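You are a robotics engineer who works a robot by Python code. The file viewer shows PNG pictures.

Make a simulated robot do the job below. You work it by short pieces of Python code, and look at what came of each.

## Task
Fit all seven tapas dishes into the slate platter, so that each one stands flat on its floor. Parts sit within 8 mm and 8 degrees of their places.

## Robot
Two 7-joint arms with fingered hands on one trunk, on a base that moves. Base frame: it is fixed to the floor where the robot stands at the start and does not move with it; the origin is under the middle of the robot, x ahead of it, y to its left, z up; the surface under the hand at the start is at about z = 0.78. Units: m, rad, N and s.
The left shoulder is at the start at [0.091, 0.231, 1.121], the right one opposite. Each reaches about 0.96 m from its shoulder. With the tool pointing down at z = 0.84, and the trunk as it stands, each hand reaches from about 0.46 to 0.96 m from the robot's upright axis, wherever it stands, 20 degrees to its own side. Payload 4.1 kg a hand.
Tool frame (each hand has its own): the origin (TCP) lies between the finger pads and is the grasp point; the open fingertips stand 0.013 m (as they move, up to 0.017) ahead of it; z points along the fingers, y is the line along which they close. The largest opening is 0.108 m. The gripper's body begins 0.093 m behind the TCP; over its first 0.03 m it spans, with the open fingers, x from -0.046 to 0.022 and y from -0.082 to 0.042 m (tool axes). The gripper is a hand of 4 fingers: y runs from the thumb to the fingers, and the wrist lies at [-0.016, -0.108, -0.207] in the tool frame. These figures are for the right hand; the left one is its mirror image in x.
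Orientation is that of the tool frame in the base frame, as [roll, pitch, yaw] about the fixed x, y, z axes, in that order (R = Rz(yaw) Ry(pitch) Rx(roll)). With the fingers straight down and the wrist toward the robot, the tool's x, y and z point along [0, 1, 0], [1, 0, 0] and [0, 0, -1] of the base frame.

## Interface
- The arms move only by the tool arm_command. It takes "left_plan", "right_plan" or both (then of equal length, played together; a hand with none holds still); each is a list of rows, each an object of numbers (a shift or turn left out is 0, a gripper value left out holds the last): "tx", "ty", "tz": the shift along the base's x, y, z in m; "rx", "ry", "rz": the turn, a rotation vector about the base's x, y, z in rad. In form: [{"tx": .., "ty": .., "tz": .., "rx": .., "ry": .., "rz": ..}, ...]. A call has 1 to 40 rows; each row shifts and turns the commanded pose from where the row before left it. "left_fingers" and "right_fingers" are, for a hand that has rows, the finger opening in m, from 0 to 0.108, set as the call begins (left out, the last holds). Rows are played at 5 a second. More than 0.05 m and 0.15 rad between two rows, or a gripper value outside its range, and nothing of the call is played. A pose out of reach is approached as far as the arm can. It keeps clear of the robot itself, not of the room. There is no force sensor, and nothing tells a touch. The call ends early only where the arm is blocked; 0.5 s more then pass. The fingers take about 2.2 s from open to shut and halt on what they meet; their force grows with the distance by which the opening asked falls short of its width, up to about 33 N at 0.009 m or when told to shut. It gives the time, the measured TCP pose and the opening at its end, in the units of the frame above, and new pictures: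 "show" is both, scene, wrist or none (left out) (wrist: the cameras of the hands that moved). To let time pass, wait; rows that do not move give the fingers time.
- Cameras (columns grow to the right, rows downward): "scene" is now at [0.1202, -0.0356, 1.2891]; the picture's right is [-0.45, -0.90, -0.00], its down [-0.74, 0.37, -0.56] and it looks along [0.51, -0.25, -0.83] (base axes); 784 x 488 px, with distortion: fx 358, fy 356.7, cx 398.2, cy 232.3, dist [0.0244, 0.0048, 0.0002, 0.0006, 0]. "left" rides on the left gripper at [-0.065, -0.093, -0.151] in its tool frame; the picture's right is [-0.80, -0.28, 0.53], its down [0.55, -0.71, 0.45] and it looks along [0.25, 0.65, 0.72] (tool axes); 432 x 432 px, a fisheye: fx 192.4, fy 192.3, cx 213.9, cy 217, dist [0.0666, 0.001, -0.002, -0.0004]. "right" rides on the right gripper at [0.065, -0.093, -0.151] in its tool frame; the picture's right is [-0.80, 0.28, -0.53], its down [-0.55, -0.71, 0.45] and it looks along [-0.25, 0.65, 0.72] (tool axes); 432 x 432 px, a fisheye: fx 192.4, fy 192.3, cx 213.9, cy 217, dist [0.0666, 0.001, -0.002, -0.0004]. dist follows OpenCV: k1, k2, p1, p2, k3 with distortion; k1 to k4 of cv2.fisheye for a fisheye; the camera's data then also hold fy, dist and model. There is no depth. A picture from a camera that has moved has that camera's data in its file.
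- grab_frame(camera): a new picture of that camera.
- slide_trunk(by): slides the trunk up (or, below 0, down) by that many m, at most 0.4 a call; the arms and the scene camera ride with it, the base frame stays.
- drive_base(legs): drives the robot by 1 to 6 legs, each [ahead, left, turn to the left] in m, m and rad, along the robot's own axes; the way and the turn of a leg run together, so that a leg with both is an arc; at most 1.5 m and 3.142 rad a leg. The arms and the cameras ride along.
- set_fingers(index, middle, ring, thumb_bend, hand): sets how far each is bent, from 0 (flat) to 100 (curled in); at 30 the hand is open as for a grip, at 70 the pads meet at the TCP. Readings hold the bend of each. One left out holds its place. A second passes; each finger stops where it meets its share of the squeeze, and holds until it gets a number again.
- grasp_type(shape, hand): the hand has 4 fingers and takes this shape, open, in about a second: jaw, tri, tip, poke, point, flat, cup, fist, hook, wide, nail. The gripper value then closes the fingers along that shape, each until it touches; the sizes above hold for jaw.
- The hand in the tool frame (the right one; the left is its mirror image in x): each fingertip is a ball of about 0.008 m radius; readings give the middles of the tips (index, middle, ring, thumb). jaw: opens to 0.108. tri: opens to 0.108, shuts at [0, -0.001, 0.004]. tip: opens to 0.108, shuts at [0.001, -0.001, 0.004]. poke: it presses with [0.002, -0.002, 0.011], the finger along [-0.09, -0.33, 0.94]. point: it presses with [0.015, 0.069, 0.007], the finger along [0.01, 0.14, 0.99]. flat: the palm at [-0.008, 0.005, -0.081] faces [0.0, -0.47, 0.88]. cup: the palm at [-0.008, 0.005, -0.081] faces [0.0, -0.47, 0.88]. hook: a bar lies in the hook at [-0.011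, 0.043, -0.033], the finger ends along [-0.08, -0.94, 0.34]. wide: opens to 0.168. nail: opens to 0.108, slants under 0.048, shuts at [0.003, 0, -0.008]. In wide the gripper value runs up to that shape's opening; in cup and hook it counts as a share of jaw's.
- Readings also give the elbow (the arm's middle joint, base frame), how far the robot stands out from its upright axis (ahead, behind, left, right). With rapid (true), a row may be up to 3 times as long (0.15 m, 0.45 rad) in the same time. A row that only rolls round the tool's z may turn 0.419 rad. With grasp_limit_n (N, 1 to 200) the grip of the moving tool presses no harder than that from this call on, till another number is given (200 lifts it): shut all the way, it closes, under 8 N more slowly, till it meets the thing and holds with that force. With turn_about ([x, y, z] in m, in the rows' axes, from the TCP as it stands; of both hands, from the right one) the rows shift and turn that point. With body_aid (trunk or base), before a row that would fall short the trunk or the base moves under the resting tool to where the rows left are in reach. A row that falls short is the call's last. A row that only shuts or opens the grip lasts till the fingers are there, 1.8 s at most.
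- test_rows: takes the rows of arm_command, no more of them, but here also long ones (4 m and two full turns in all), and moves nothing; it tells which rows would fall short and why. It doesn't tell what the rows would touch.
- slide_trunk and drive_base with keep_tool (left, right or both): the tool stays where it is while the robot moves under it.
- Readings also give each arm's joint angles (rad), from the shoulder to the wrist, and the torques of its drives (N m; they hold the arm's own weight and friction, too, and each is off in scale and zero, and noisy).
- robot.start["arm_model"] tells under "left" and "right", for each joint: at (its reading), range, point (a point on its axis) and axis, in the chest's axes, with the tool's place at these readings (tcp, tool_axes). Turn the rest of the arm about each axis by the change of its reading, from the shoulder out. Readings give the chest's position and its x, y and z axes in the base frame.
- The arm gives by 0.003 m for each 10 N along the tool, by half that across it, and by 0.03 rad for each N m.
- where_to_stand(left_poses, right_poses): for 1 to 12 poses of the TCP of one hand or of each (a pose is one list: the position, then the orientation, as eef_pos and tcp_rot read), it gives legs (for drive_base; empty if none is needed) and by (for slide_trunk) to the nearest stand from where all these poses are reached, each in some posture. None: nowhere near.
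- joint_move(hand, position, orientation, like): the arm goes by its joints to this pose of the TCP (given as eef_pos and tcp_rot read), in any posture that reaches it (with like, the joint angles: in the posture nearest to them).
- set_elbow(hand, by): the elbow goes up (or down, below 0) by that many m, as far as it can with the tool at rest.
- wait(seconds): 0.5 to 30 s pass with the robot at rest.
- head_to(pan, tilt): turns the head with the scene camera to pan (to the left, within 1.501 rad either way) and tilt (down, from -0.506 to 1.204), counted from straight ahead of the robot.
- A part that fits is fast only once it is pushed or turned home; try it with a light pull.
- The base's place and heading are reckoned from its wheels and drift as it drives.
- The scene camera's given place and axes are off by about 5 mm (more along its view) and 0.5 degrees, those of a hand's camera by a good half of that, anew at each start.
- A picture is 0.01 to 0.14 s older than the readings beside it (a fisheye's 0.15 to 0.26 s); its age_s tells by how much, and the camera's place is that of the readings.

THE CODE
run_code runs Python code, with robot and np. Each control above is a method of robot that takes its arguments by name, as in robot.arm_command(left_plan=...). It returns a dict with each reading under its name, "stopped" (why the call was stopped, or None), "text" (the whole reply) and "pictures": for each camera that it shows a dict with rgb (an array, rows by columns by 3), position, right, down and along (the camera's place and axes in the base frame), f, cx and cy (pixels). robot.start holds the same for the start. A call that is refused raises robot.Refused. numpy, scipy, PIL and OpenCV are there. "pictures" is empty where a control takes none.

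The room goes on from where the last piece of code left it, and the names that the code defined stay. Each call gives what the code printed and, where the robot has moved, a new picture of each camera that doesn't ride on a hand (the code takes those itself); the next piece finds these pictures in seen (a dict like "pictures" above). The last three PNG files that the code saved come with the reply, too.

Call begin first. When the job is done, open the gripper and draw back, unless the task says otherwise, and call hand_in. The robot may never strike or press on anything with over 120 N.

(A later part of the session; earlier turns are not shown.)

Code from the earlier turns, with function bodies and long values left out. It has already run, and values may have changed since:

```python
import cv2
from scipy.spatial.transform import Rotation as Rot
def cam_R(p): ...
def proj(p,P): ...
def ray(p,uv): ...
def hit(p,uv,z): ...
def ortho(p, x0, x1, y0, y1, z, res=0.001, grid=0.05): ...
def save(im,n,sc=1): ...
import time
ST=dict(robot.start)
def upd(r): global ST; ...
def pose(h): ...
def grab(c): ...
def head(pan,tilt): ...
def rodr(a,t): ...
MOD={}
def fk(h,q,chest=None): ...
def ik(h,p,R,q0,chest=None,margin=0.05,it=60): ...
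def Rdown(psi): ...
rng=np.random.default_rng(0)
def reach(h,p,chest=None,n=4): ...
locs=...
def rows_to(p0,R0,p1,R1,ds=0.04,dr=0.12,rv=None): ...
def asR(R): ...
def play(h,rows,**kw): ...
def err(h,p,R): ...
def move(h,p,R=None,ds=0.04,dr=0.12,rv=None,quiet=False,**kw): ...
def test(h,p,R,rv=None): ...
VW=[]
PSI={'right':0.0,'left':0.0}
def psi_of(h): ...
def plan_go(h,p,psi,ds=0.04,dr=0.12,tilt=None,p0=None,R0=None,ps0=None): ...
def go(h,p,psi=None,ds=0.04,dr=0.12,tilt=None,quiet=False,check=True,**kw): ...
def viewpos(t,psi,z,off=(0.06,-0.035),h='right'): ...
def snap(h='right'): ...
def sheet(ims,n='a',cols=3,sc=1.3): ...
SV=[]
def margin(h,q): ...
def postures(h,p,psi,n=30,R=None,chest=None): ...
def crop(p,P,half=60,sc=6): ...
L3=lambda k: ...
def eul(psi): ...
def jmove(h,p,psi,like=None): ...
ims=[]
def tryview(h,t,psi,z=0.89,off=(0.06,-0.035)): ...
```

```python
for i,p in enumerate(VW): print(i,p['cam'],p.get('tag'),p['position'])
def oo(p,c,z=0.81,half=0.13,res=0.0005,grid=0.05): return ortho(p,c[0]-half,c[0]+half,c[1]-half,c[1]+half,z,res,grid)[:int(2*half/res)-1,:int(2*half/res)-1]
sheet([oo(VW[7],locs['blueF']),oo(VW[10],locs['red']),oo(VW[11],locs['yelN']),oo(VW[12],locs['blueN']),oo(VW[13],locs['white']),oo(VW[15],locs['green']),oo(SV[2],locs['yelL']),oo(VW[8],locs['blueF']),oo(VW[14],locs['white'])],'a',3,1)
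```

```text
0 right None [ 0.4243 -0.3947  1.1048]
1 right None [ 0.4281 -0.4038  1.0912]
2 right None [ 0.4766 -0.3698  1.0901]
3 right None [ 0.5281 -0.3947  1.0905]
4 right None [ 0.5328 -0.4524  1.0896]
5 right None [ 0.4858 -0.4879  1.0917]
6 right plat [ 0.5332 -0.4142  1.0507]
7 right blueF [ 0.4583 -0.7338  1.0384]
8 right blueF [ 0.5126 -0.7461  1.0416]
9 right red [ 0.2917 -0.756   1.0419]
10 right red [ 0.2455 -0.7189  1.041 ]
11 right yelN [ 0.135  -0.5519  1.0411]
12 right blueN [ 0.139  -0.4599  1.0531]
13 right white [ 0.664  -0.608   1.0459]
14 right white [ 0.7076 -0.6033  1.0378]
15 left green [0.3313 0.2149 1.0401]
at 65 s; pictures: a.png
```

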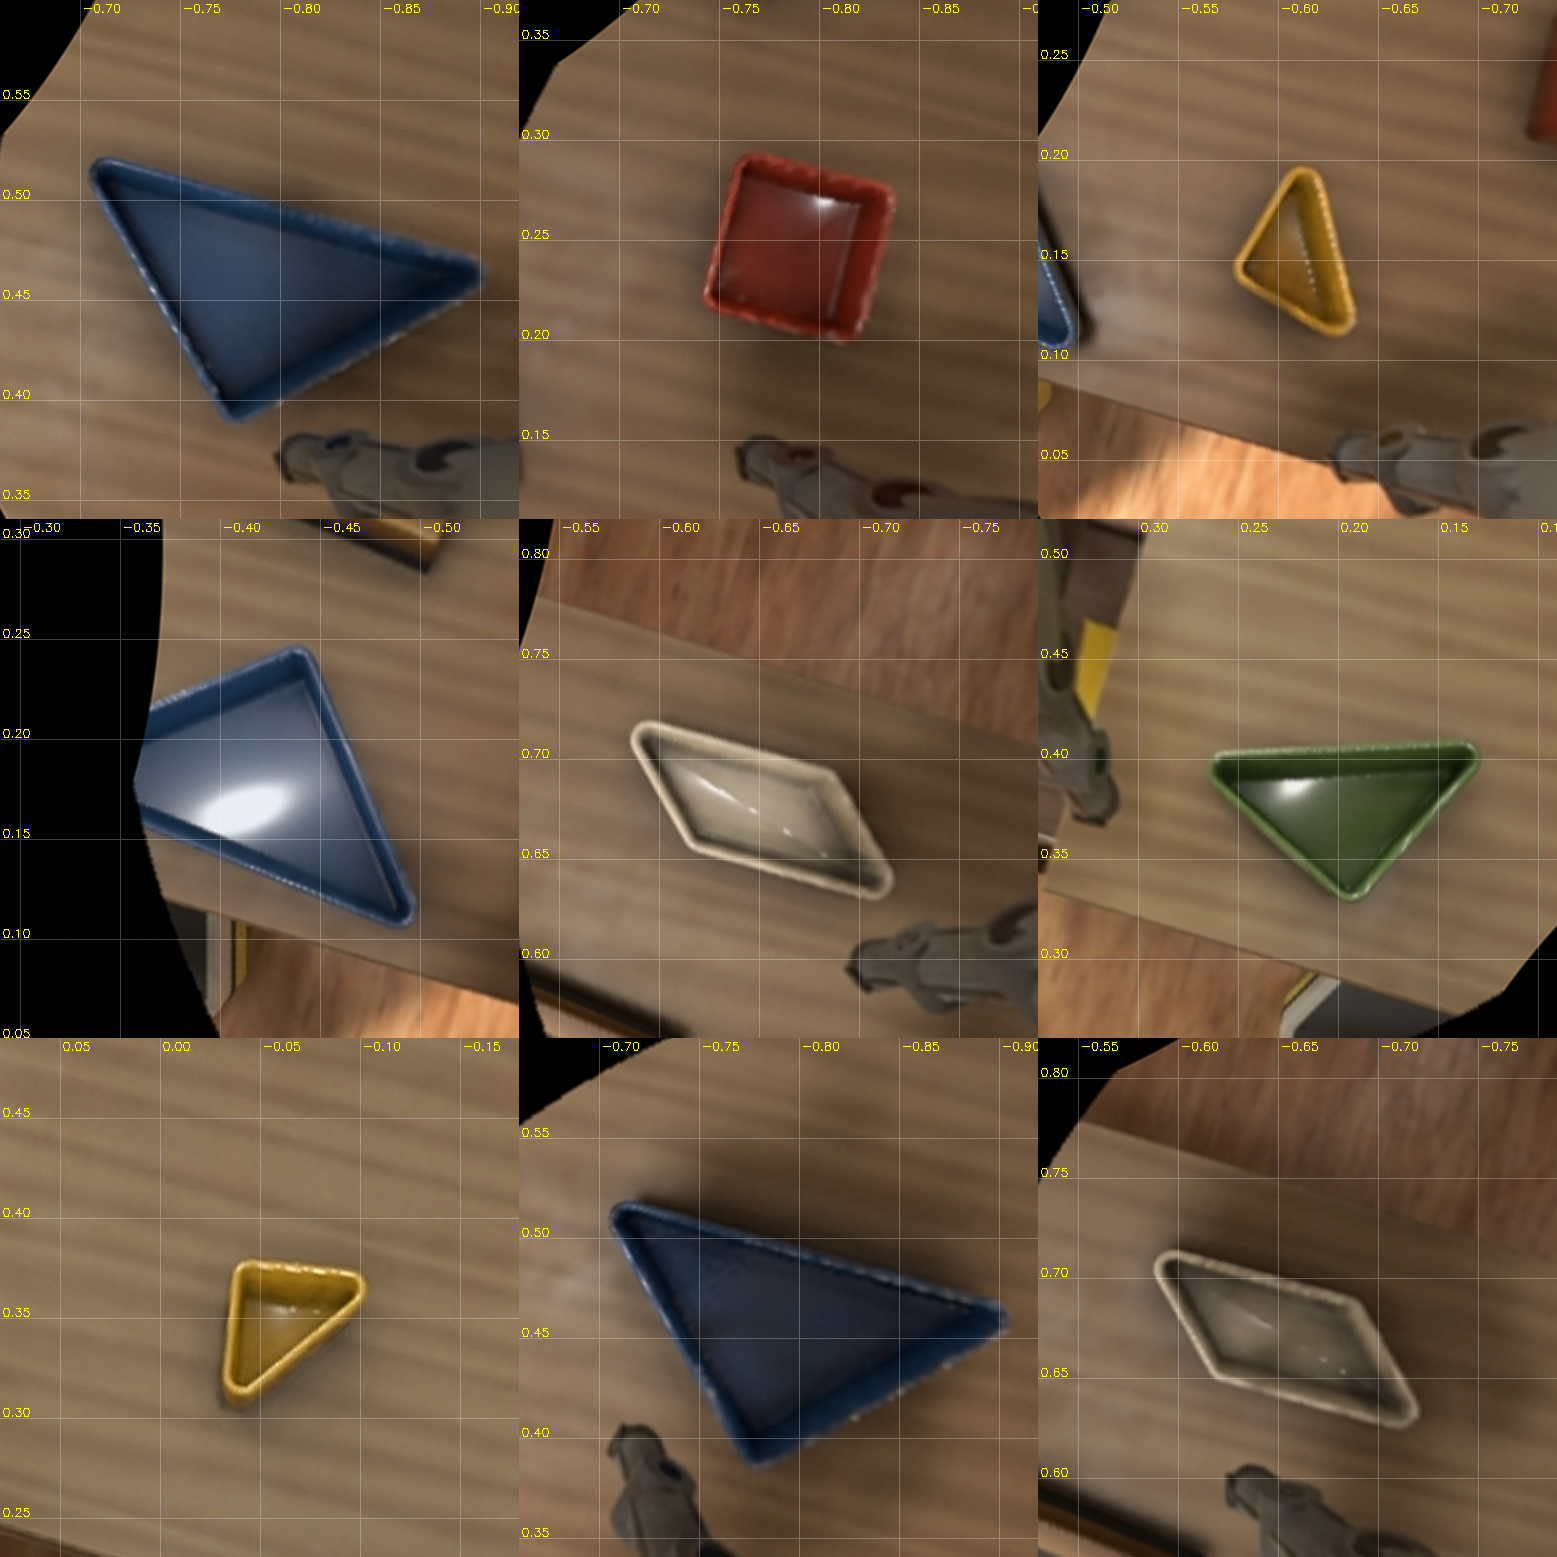

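```python
from scipy.ndimage import map_coordinates, gaussian_filter1d
KIND=dict(blueF='big',blueN='big',green='med',yelN='small',yelL='small',red='sq',white='par')
def nominal(kind,S):
    if kind in('big','med','small'):
        h={'big':S/2,'med':S/8**.5,'small':S/4}[kind]
        return np.array([[2*h/3,0],[-h/3,h],[-h/3,-h]])
    if kind=='sq':
        a=S/8**.5/2; return np.array([[a,-a],[a,a],[-a,a],[-a,-a]])
    return np.array([[-1,-1],[3,-1],[1,1],[-3,1]])*S/8
def inset(V,d):
    E=np.roll(V,-1,0)-V; E/=np.linalg.norm(E,axis=1)[:,None]; N=np.c_[E[:,1],-E[:,0]]
    Np=np.roll(N,1,0)
    return V-d*(N+Np)/(1+(N*Np).sum(1))[:,None],N
NS={'big':14,'med':10,'small':6,'sq':7,'par':8}
def outline(kind,S,g,r,ns=None,nc=3):
    C,N=inset(nominal(kind,S),g+r); P=[];Nn=[]; n=len(C); ns=ns or NS[kind]
    for i in range(n):
        a0=np.arctan2(*N[i-1][::-1]); a1=np.arctan2(*N[i][::-1]); a1=a0+(a1-a0)%(2*np.pi)
        a=a0+(a1-a0)*(np.arange(nc)+.5)/nc; nn=np.c_[np.cos(a),np.sin(a)]
        P.append(C[i]+r*nn); Nn.append(nn)
        f=((np.arange(ns)+.5)/ns)[:,None]
        P.append(C[i]*(1-f)+C[(i+1)%n]*f+r*N[i]); Nn.append(np.tile(N[i],(ns,1)))
    return np.vstack(P),np.vstack(Nn)
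def R2(a): return np.array([[np.cos(a),-np.sin(a)],[np.sin(a),np.cos(a)]])
G=dict(S=0.24,g=0.003,r=0.008,H=0.03,zt=0.78,a=0.122,b=0.122,zf=0.788,zr=0.80)
OB=dict(blueF=[0.455,-0.795,165],red=[0.246,-0.79,-14],yelN=[0.152,-0.61,104],blueN=[0.178,-0.412,-22],white=[0.672,-0.652,-105],green=[0.38,0.196,183],yelL=[0.355,-0.06,40],plat=[0.482,-0.432,-23.5])
CAL={'right':np.zeros(6),'left':np.zeros(6),'scene':np.zeros(6)}
def fix(p,cal=None,dv=None):
    c=CAL[p['cam']] if cal is None else cal
    if dv is None: dv=p.get('dv',np.zeros(6))
    R=cam_R(p); q=dict(p)
    pos=np.array(p['position'])+c[:3]@R+dv[:3]
    Rn=Rot.from_rotvec(dv[3:]).as_matrix()@R.T@Rot.from_rotvec(c[3:]).as_matrix()
    q.update(position=pos,right=Rn[:,0],down=Rn[:,1],along=Rn[:,2]); return q
def model_pts(name,ob,G,campos,top=None,zb=None):
    R=R2(np.radians(ob[2]))
    if name=='plat':
        f=np.linspace(-0.92,0.92,16); a,b=G['a'],G['b']; o=np.ones(16)
        P=np.vstack([np.c_[a*o,b*f],np.c_[-a*f,b*o],np.c_[-a*o,-b*f],np.c_[a*f,-b*o]]); N=np.repeat([[1,0],[0,1],[-1,0],[0,-1]],16,0)
        P=P@R.T+ob[:2]; N=N@R.T
        if top is None: top=((campos[:2]-P)*N).sum(1)>0
        z=np.where(top,G['zr'],G['zf'])
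    else:
        P,N=outline(KIND[name],G['S'],G['g'],G['r']); P=P@R.T+ob[:2]; N=N@R.T
        if top is None: top=((campos[:2]-P)*N).sum(1)<0
        z0=G['zt'] if zb is None else zb
        z=np.where(top,z0+G['H']-0.001,z0+0.001)
    return np.c_[P,z],np.c_[N,np.zeros(len(N))],top
# hand masks
def handmask():
    A=np.array([p['rgb'] for p in VW if p['cam']=='right'],float)
    m=np.zeros((432,432),np.uint8)
    poly=np.array([[530,505],[560,470],[640,420],[700,400],[780,425],[950,520],[1020,470],[1080,460],[1080,960],[930,910],[850,790],[740,655],[650,750],[590,755],[540,800],[490,828],[460,800],[480,730],[530,680],[585,575],[555,555]])/2.5
    cv2.fillPoly(m,[poly.astype(np.int32)],1); m=cv2.dilate(m,np.ones((9,9),np.uint8))
    blk=(A.mean((0,3))<8).astype(np.uint8); blk=cv2.dilate(blk,np.ones((11,11),np.uint8))
    return m>0,blk>0
hm,blk=handmask(); MASK={'right':hm|blk,'left':(hm|blk)[:,::-1],'scene':np.zeros((488,784),bool)}
def classify(name,c):
    r,g,b=c[...,0]+1,c[...,1]+1,c[...,2]+1
    if name.startswith('blue'): return b/r>1.05
    if name=='red': return r/g>1.75
    if name.startswith('yel'): return (g/b>1.9)&(r/g<1.7)
    if name=='green': return g/r>0.98
    if name=='white': return (b/r>0.68)&(r>90)&(b/r<0.92)
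    if name=='plat': return (b/r>0.8)&(b/r<1.25)
def find_edges(p,name,ob,rng_px=4,zb=None,mask=None):
    q=fix(p); P,N,top=model_pts(name,np.array(ob,float),G,q['position'],zb=zb)
    uv=proj(q,P); T=np.c_[-N[:,1],N[:,0],N[:,2]]
    t=proj(q,P+T*0.001)-uv; scale=np.linalg.norm(t,axis=1); t/=np.maximum(scale,1e-9)[:,None]
    n=np.c_[t[:,1],-t[:,0]]; n*=np.sign(((proj(q,P+N*0.001)-uv)*n).sum(1))[:,None]
    H,W=p['rgb'].shape[:2]; M=MASK[p['cam']] if mask is None else mask
    ok=(uv[:,0]>6)&(uv[:,0]<W-7)&(uv[:,1]>6)&(uv[:,1]<H-7)
    ok[ok]&=~M[uv[ok,1].astype(int),uv[ok,0].astype(int)]
    s=np.arange(-rng_px-3,rng_px+3.01,0.25); out=[]
    im=p['rgb'].astype(np.float32)
    for i in np.where(ok)[0]:
        xy=uv[i]+s[:,None,None]*n[i]+np.array([-1,0,1])[None,:,None]*t[i]
        pr=cv2.remap(im,xy[...,0].astype(np.float32),xy[...,1].astype(np.float32),cv2.INTER_CUBIC).mean(1)
        prs=gaussian_filter1d(pr,2,axis=0)
        cl=classify(name,prs)
        tab=(prs[:,0]>prs[:,2]*1.2)
        js=[j for j in range(12,len(s)-12) if cl[j] and not cl[j+1] and not cl[j+1:j+11].any() and cl[j-4:j].all()]
        if not js: continue
        j=min(js,key=lambda j:abs(s[j]))
        if not tab[j+8]: continue
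        d=prs[j-6]-prs[j+8]; 
        if name=='plat':
            d=np.array([-1,0,1.])*20
            if np.linalg.norm(prs[j-6]-prs[j+8])<6: continue
        if np.linalg.norm(d)<12: continue
        gr=-np.gradient(prs@d)
        if name=='plat': gr=-np.gradient(np.log((prs[:,2]+3)/(prs[:,0]+3)))
        k=j-6+np.argmax(gr[j-6:j+8])
        if k in(j-6,j+7): continue
        dk=0.5*(gr[k-1]-gr[k+1])/(gr[k-1]-2*gr[k]+gr[k+1]-1e-12)
        out.append((i,*(uv[i]+(s[k]+0.25*dk)*n[i]),*n[i]))
    if len(out)<5: return None
    o=np.array(out); return dict(name=name,idx=o[:,0].astype(int),uv=o[:,1:3],n=o[:,3:5],top=top,zb=zb)
def bundle(views,obs,gkeys,okeys,cams,dvs=True,sp=0.001,sr=0.003,wb=0.4):
    x0=[G[k] for k in gkeys]; sc=[0.001]*len(gkeys)
    for k in okeys: x0+=list(OB[k]); sc+=[0.001,0.001,0.5]
    for c in cams: x0+=list(CAL[c]); sc+=[0.001]*3+[0.003]*3
    nb=len(x0)
    if dvs:
        for p in views: x0+=list(p.get('dv',np.zeros(6))); sc+=[0.001]*3+[0.003]*3
    x0=np.array(x0,float); sc=np.array(sc)
    def unpack(x):
        g=dict(G); o=dict(OB); c=dict(CAL); i=0
        for k in gkeys: g[k]=x[i]; i+=1
        for k in okeys: o[k]=x[i:i+3]; i+=3
        for k in cams: c[k]=x[i:i+6]; i+=6
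        dv=x[i:].reshape(-1,6) if dvs else [p.get('dv',np.zeros(6)) for p in views]
        return g,o,c,dv
    def resv(vi,g,o,c,dv):
        p=views[vi]; q=fix(p,c[p['cam']],dv[vi]); out=[np.zeros(0)]
        for e in obs[vi]:
            P,N,top=model_pts(e['name'],np.array(o[e['name']],float),g,q['position'],e['top'],e['zb'])
            r=((proj(q,P[e['idx']])-e['uv'])*e['n']).sum(1)
            w=np.where(top[e['idx']],1,wb) if e['name']!='plat' else 0.7
            out.append(r*w/0.5)
        r=np.concatenate(out); r=np.sign(r)*np.sqrt(2*np.log1p(r*r/2))
        return np.r_[r,dv[vi][:3]/sp*2,dv[vi][3:]/sr*2]
    def pri(c): return np.concatenate([np.zeros(0)]+[np.r_[c[k][:3]/0.004,c[k][3:]/0.008]*2 for k in cams])
    def res(x):
        g,o,c,dv=unpack(x); return np.concatenate([resv(i,g,o,c,dv) for i in range(len(views))]+[pri(c)])
    x=x0.copy()
    for it in range(6):
        g,o,c,dv=unpack(x); rs=[resv(i,g,o,c,dv) for i in range(len(views))]; r0=np.concatenate(rs+[pri(c)])
        off=np.r_[0,np.cumsum([len(a) for a in rs])]
        J=np.zeros((len(r0),len(x)))
        for j in range(nb):
            xx=x.copy(); xx[j]+=sc[j]*1e-2; J[:,j]=(res(xx)-r0)/1e-2
        if dvs:
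            for k in range(6):
                xx=x.copy(); xx[nb+k::6]+=sc[nb+k]*1e-2; d=(res(xx)-r0)/1e-2
                for vi in range(len(views)): J[off[vi]:off[vi+1],nb+6*vi+k]=d[off[vi]:off[vi+1]]
        A=J.T@J+1e-2*np.eye(len(x)); st=-np.linalg.solve(A,J.T@r0)
        for f in (1,0.5,0.25,0.1):
            if (res(x+f*st*sc)**2).sum()<(r0**2).sum(): x=x+f*st*sc; break
        if np.abs(st).max()<0.02: break
    g,o,c,dv=unpack(x); G.update(g); OB.update({k:list(v) for k,v in o.items()}); CAL.update(c)
    if dvs:
        for p,d in zip(views,dv): p['dv']=d.copy()
    sd=np.sqrt(np.diag(np.linalg.inv(A)))*sc
    print('rms',np.sqrt((res(x)**2).mean()).round(2),len(r0),{k:(round(G[k]*1e3,1),round(sd[i]*1e3,1)) for i,k in enumerate(gkeys)})
def overlay(p,names,sc=3,obs=None,zb=None):
    im=cv2.resize(p['rgb'],None,fx=sc,fy=sc,interpolation=cv2.INTER_CUBIC); q=fix(p)
    for k in names:
        P,N,top=model_pts(k,np.array(OB[k],float),G,q['position'],zb=zb)
        for u in proj(q,P): cv2.circle(im,tuple(np.round((u+.5)*sc-.5).astype(int).tolist()),1,(0,255,255),-1)
    for e in obs or []:
        for u in e['uv']: cv2.circle(im,tuple(np.round((u+.5)*sc-.5).astype(int).tolist()),1,(255,0,255),-1)
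    return im
views=VW+SV
def getobs(views,rp,maxd=0.45):
    obs=[]
    for p in views:
        l=[]
        for k in OB:
            if p['cam']!='scene' and np.linalg.norm(np.array(OB[k][:2])-p['position'][:2])>maxd: continue
            e=find_edges(p,k,OB[k],rp)
            if e: l.append(e)
        obs.append(l)
    return obs
t0=time.time()
obs=getobs(views,7); bundle(views,obs,['zt','zf','a','b'],list(OB),['right','scene'],dvs=False)
obs=getobs(views,5); bundle(views,obs,['zt','zf','zr','a','b','S','g','H'],list(OB),['right','scene'],dvs=False)
obs=getobs(views,3); bundle(views,obs,list(G),list(OB),['right','scene','left'])
print(time.time()-t0,{k:np.round(v,4) for k,v in OB.items()},{k:np.round(v*1e3,1) for k,v in CAL.items()})
for p in views: print(p['cam'],np.round(p['dv']*1e3,1))
save(overlay(views[3],OB,3,obs[3]),'a'); save(overlay(views[16],OB,2,obs[16]),'b'); save(overlay(views[13],OB,3,obs[13]),'c')
```

```text
rms 1.34 2253 {'zt': (np.float64(775.1), np.float64(0.5)), 'zf': (np.float64(792.0), np.float64(0.9)), 'a': (np.float64(117.9), np.float64(0.4)), 'b': (np.float64(105.4), np.float64(3.8))}
rms 0.93 2307 {'zt': (np.float64(787.6), np.float64(0.6)), 'zf': (np.float64(800.1), np.float64(0.7)), 'zr': (np.float64(816.4), np.float64(0.7)), 'a': (np.float64(121.1), np.float64(0.2)), 'b': (np.float64(85.0), np.float64(2.3)), 'S': (np.float64(241.2), np.float64(1.0)), 'g': (np.float64(3.0), np.float64(0.2)), 'H': (np.float64(27.2), np.float64(0.3))}
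rms 0.78 2209 {'S': (np.float64(238.9), np.float64(1.1)), 'g': (np.float64(2.2), np.float64(0.2)), 'r': (np.float64(9.1), np.float64(0.2)), 'H': (np.float64(27.0), np.float64(0.4)), 'zt': (np.float64(787.9), np.float64(1.2)), 'a': (np.float64(121.1), np.float64(0.3)), 'b': (np.float64(75.4), np.float64(4.2)), 'zf': (np.float64(801.0), np.float64(1.2)), 'zr': (np.float64(817.5), np.float64(1.2))}
34.58727955818176 {'blueF': array([  0.4577,  -0.7907, 164.5592]), 'red': array([  0.2443,  -0.7854, -13.7118]), 'yelN': array([  0.1505,  -0.6086, 104.8945]), 'blueN': array([  0.1733,  -0.4105, -22.2064]), 'white': array([   0.6707,   -0.6509, -105.9235]), 'green': array([  0.3782,   0.1959, 182.8535]), 'yelL': array([ 0.3402, -0.0648, 39.5975]), 'plat': array([  0.487 ,  -0.3921, -22.8986])} {'right': array([-0.6,  2.5, -5.3,  1.4,  9.8, -5.3]), 'left': array([ 1.2,  1. ,  0.4, -0.4,  0.7,  0.2]), 'scene': array([-0.1,  0.7,  0.9, -6.5, 10.5, -1.1])}
right [-0.1 -0.4 -0.9 -0.3  1.4  4. ]
right [-0.7  0.1 -0.4  0.   3.2  1.5]
right [-0.7 -0.3 -0.1 -1.   2.3  1. ]
right [0.1 0.4 0.7 1.4 1.9 0.4]
right [-0.3  0.2 -0.2 -0.6  0.7 -1.6]
right [ 0.1 -0.1  0.4  1.8  1.6 -1. ]
right [ 0.1 -0.2  1.   1.   1.3  0.9]
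right [0.6 0.1 0.6 0.  0.9 0.5]
right [-0.3  0.2 -0.   0.3  0.5 -1.1]
right [-0.1  0.2  0.1 -1.5  0.1 -1.7]
right [-0.2  0.2 -0.3  0.2 -0.8 -0.8]
right [ 0.4 -0.3 -0.3  0.7  1.1 -0.6]
right [ 0.2  0.6 -0.3  1.4 -1.9 -0.3]
right [ 0.2 -0.3  0.2 -0.8  0.4 -1.3]
right [ 1.  -0.2 -0.3 -0.1 -2.4  0.4]
left [-0.  -0.  -0.1 -0.   0.1 -0. ]
scene [ 0.1 -0.  -0.1  0.2  0.8 -0. ]
scene [-0.   0.3  0.3 -0.3  0.9  0.2]
scene [ 0.3 -0.3 -0.2  0.9  0.7 -0.6]
scene [-0.2 -0.   0.   0.   0.2 -0.5]
scene [0.1 0.1 0.1 0.3 0.8 1.1]
at 65 s; pictures: a.png, b.png, c.png
```

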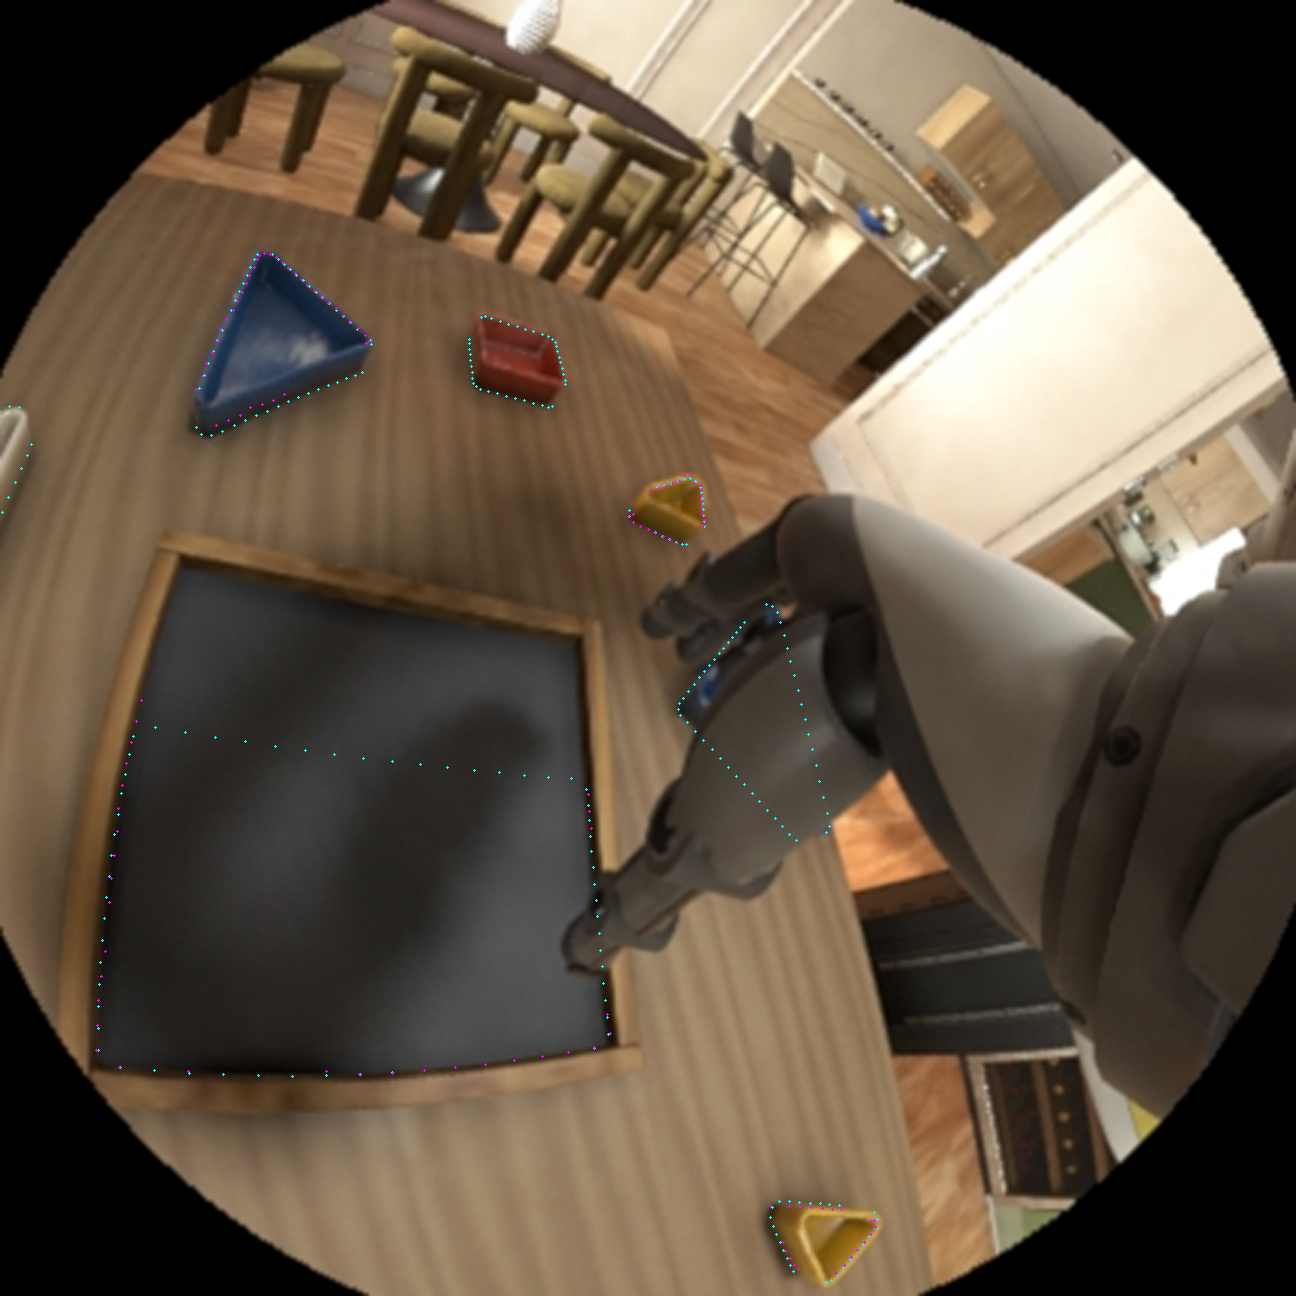

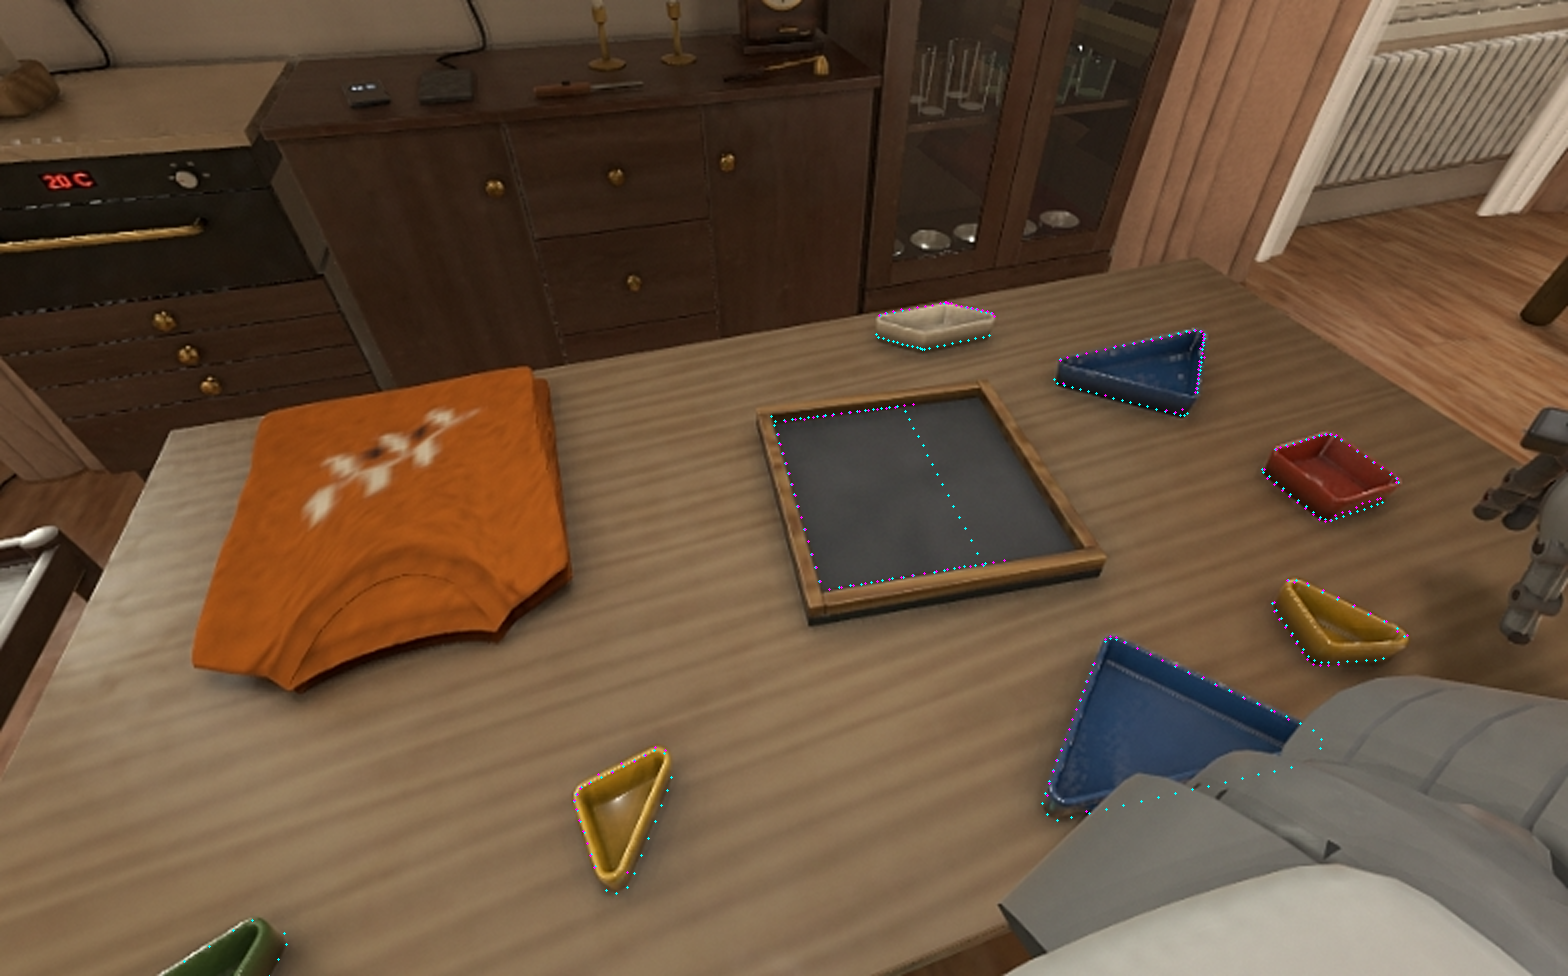

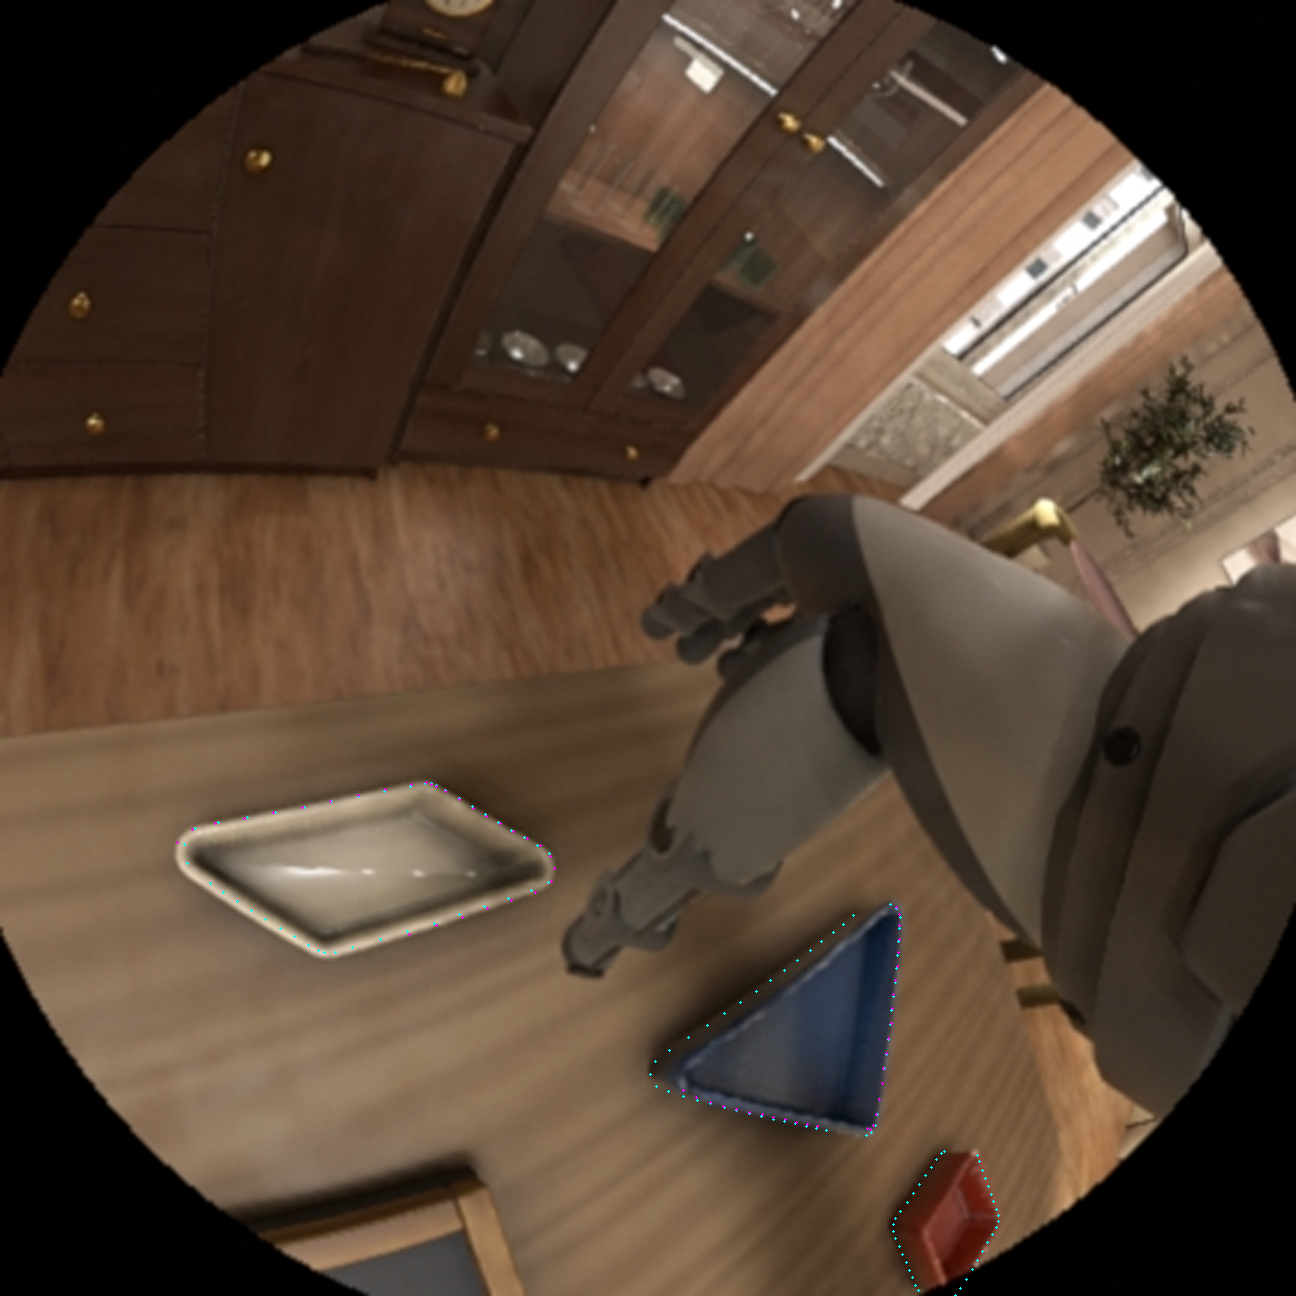

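```python
G['b']=G['a']; OB['plat']=[0.4693,-0.434,-22.9]
def pick(p,name,z):
    q=fix(p); o=OB[name]; im=ortho(q,o[0]-.1,o[0]+.1,o[1]-.1,o[1]+.1,z,0.0005,0.05); 
    P,N=outline(KIND[name],G['S'],G['g'],G['r']); P=P@R2(np.radians(o[2])).T+o[:2]
    for x,y in P: cv2.circle(im,(int(round((o[1]+.1-y)/0.0005)),int(round((o[0]+.1-x)/0.0005))),1,(0,255,255),-1)
    return im[:399,:399]
OB['yelL']=[0.346,-0.060,39.6]
for rp in (4,3,2):
    obs=getobs(views,rp); bundle(views,obs,list(G),list(OB),['right','scene','left'],wb=0.15)
print({k:np.round(v,4) for k,v in OB.items()},{k:np.round(v*1e3,1) for k,v in CAL.items()})
print(np.round([p['dv']*1e3 for p in views],1))
zt=G['zt']+G['H']
sheet([pick(VW[7],'blueF',zt),pick(VW[10],'red',zt),pick(VW[11],'yelN',zt),pick(VW[12],'blueN',zt),pick(VW[13],'white',zt),pick(VW[15],'green',zt),pick(SV[2],'yelL',zt),pick(SV[3],'green',zt),pick(SV[0],'yelN',zt)],'a',3,1.2)
save(overlay(views[16],OB,2,obs[16]),'b'); save(overlay(views[12],OB,3,obs[12]),'c')
```

```text
rms 0.73 2381 {'S': (np.float64(238.9), np.float64(1.1)), 'g': (np.float64(1.9), np.float64(0.2)), 'r': (np.float64(9.5), np.float64(0.2)), 'H': (np.float64(24.6), np.float64(0.7)), 'zt': (np.float64(789.2), np.float64(1.3)), 'a': (np.float64(121.2), np.float64(0.2)), 'b': (np.float64(120.8), np.float64(0.2)), 'zf': (np.float64(799.0), np.float64(1.2)), 'zr': (np.float64(815.2), np.float64(1.2))}
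rms 0.72 2392 {'S': (np.float64(236.6), np.float64(1.1)), 'g': (np.float64(1.4), np.float64(0.2)), 'r': (np.float64(9.5), np.float64(0.1)), 'H': (np.float64(24.9), np.float64(0.7)), 'zt': (np.float64(789.0), np.float64(1.3)), 'a': (np.float64(121.4), np.float64(0.2)), 'b': (np.float64(120.8), np.float64(0.2)), 'zf': (np.float64(798.9), np.float64(1.2)), 'zr': (np.float64(815.2), np.float64(1.2))}
rms 0.69 2273 {'S': (np.float64(236.2), np.float64(1.1)), 'g': (np.float64(1.2), np.float64(0.2)), 'r': (np.float64(9.6), np.float64(0.1)), 'H': (np.float64(26.7), np.float64(0.7)), 'zt': (np.float64(787.0), np.float64(1.3)), 'a': (np.float64(121.4), np.float64(0.2)), 'b': (np.float64(120.9), np.float64(0.2)), 'zf': (np.float64(798.8), np.float64(1.2)), 'zr': (np.float64(815.2), np.float64(1.2))}
{'blueF': array([  0.4573,  -0.7903, 164.5931]), 'red': array([  0.244 ,  -0.7853, -13.7146]), 'yelN': array([  0.15  ,  -0.6089, 104.9671]), 'blueN': array([  0.1728,  -0.4106, -22.1484]), 'white': array([   0.6701,   -0.6501, -105.6813]), 'green': array([  0.3764,   0.1964, 182.7617]), 'yelL': array([ 0.3388, -0.0649, 39.4846]), 'plat': array([  0.4698,  -0.434 , -22.8365])} {'right': array([-0.9,  2.7, -4.8,  0.5, 10. , -5.4]), 'left': array([ 0.4,  1.7, -1.8, -2.3,  0.6,  0.3]), 'scene': array([-0.4,  1.9,  1.2, -6.8, 10.4, -2.2])}
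[[-0.1 -0.2 -1.1 -0.1  0.9  3.6]
 [-0.6  0.1 -0.8  0.1  2.7  1.2]
 [-0.3 -0.4 -0.4 -1.2  2.7  0.8]
 [ 0.1  0.1  0.7  1.   2.2  1. ]
 [-0.1 -0.3  0.3 -2.1  0.8 -2.1]
 [ 0.4  0.5  0.3  2.2  1.5 -0.8]
 [ 0.3 -0.3  0.8  0.3  1.3  0.4]
 [ 0.5  0.4  0.8  0.2  1.   1.7]
 [-0.7  0.4 -0.1  0.4  0.4 -0.9]
 [-0.3 -0.1  0.2 -2.2  0.7 -2. ]
 [-0.3  0.1 -0.4  0.2 -0.6 -0.4]
 [ 0.4 -0.4 -0.3  0.5  1.3  0.4]
 [-0.1  0.4 -0.1  0.7 -0.5 -2.5]
 [-0.1 -0.2  0.1  0.2  0.4 -0.1]
 [ 1.3  0.2  0.3  1.2 -1.6  0. ]
 [-0.1  0.   0.   0.1  0.3  0.1]
 [ 0.1 -0.1 -0.2  0.1  0.7  0.2]
 [-0.   0.3  0.2 -0.8  1.   0.1]
 [ 0.2 -0.2  0.2  1.   1.2 -0.8]
 [-0.1  0.  -0.1  0.6  0.5 -0.3]
 [ 0.1  0.  -0.   0.1  0.7  0.9]]
at 65 s; pictures: a.png, b.png, c.png
```

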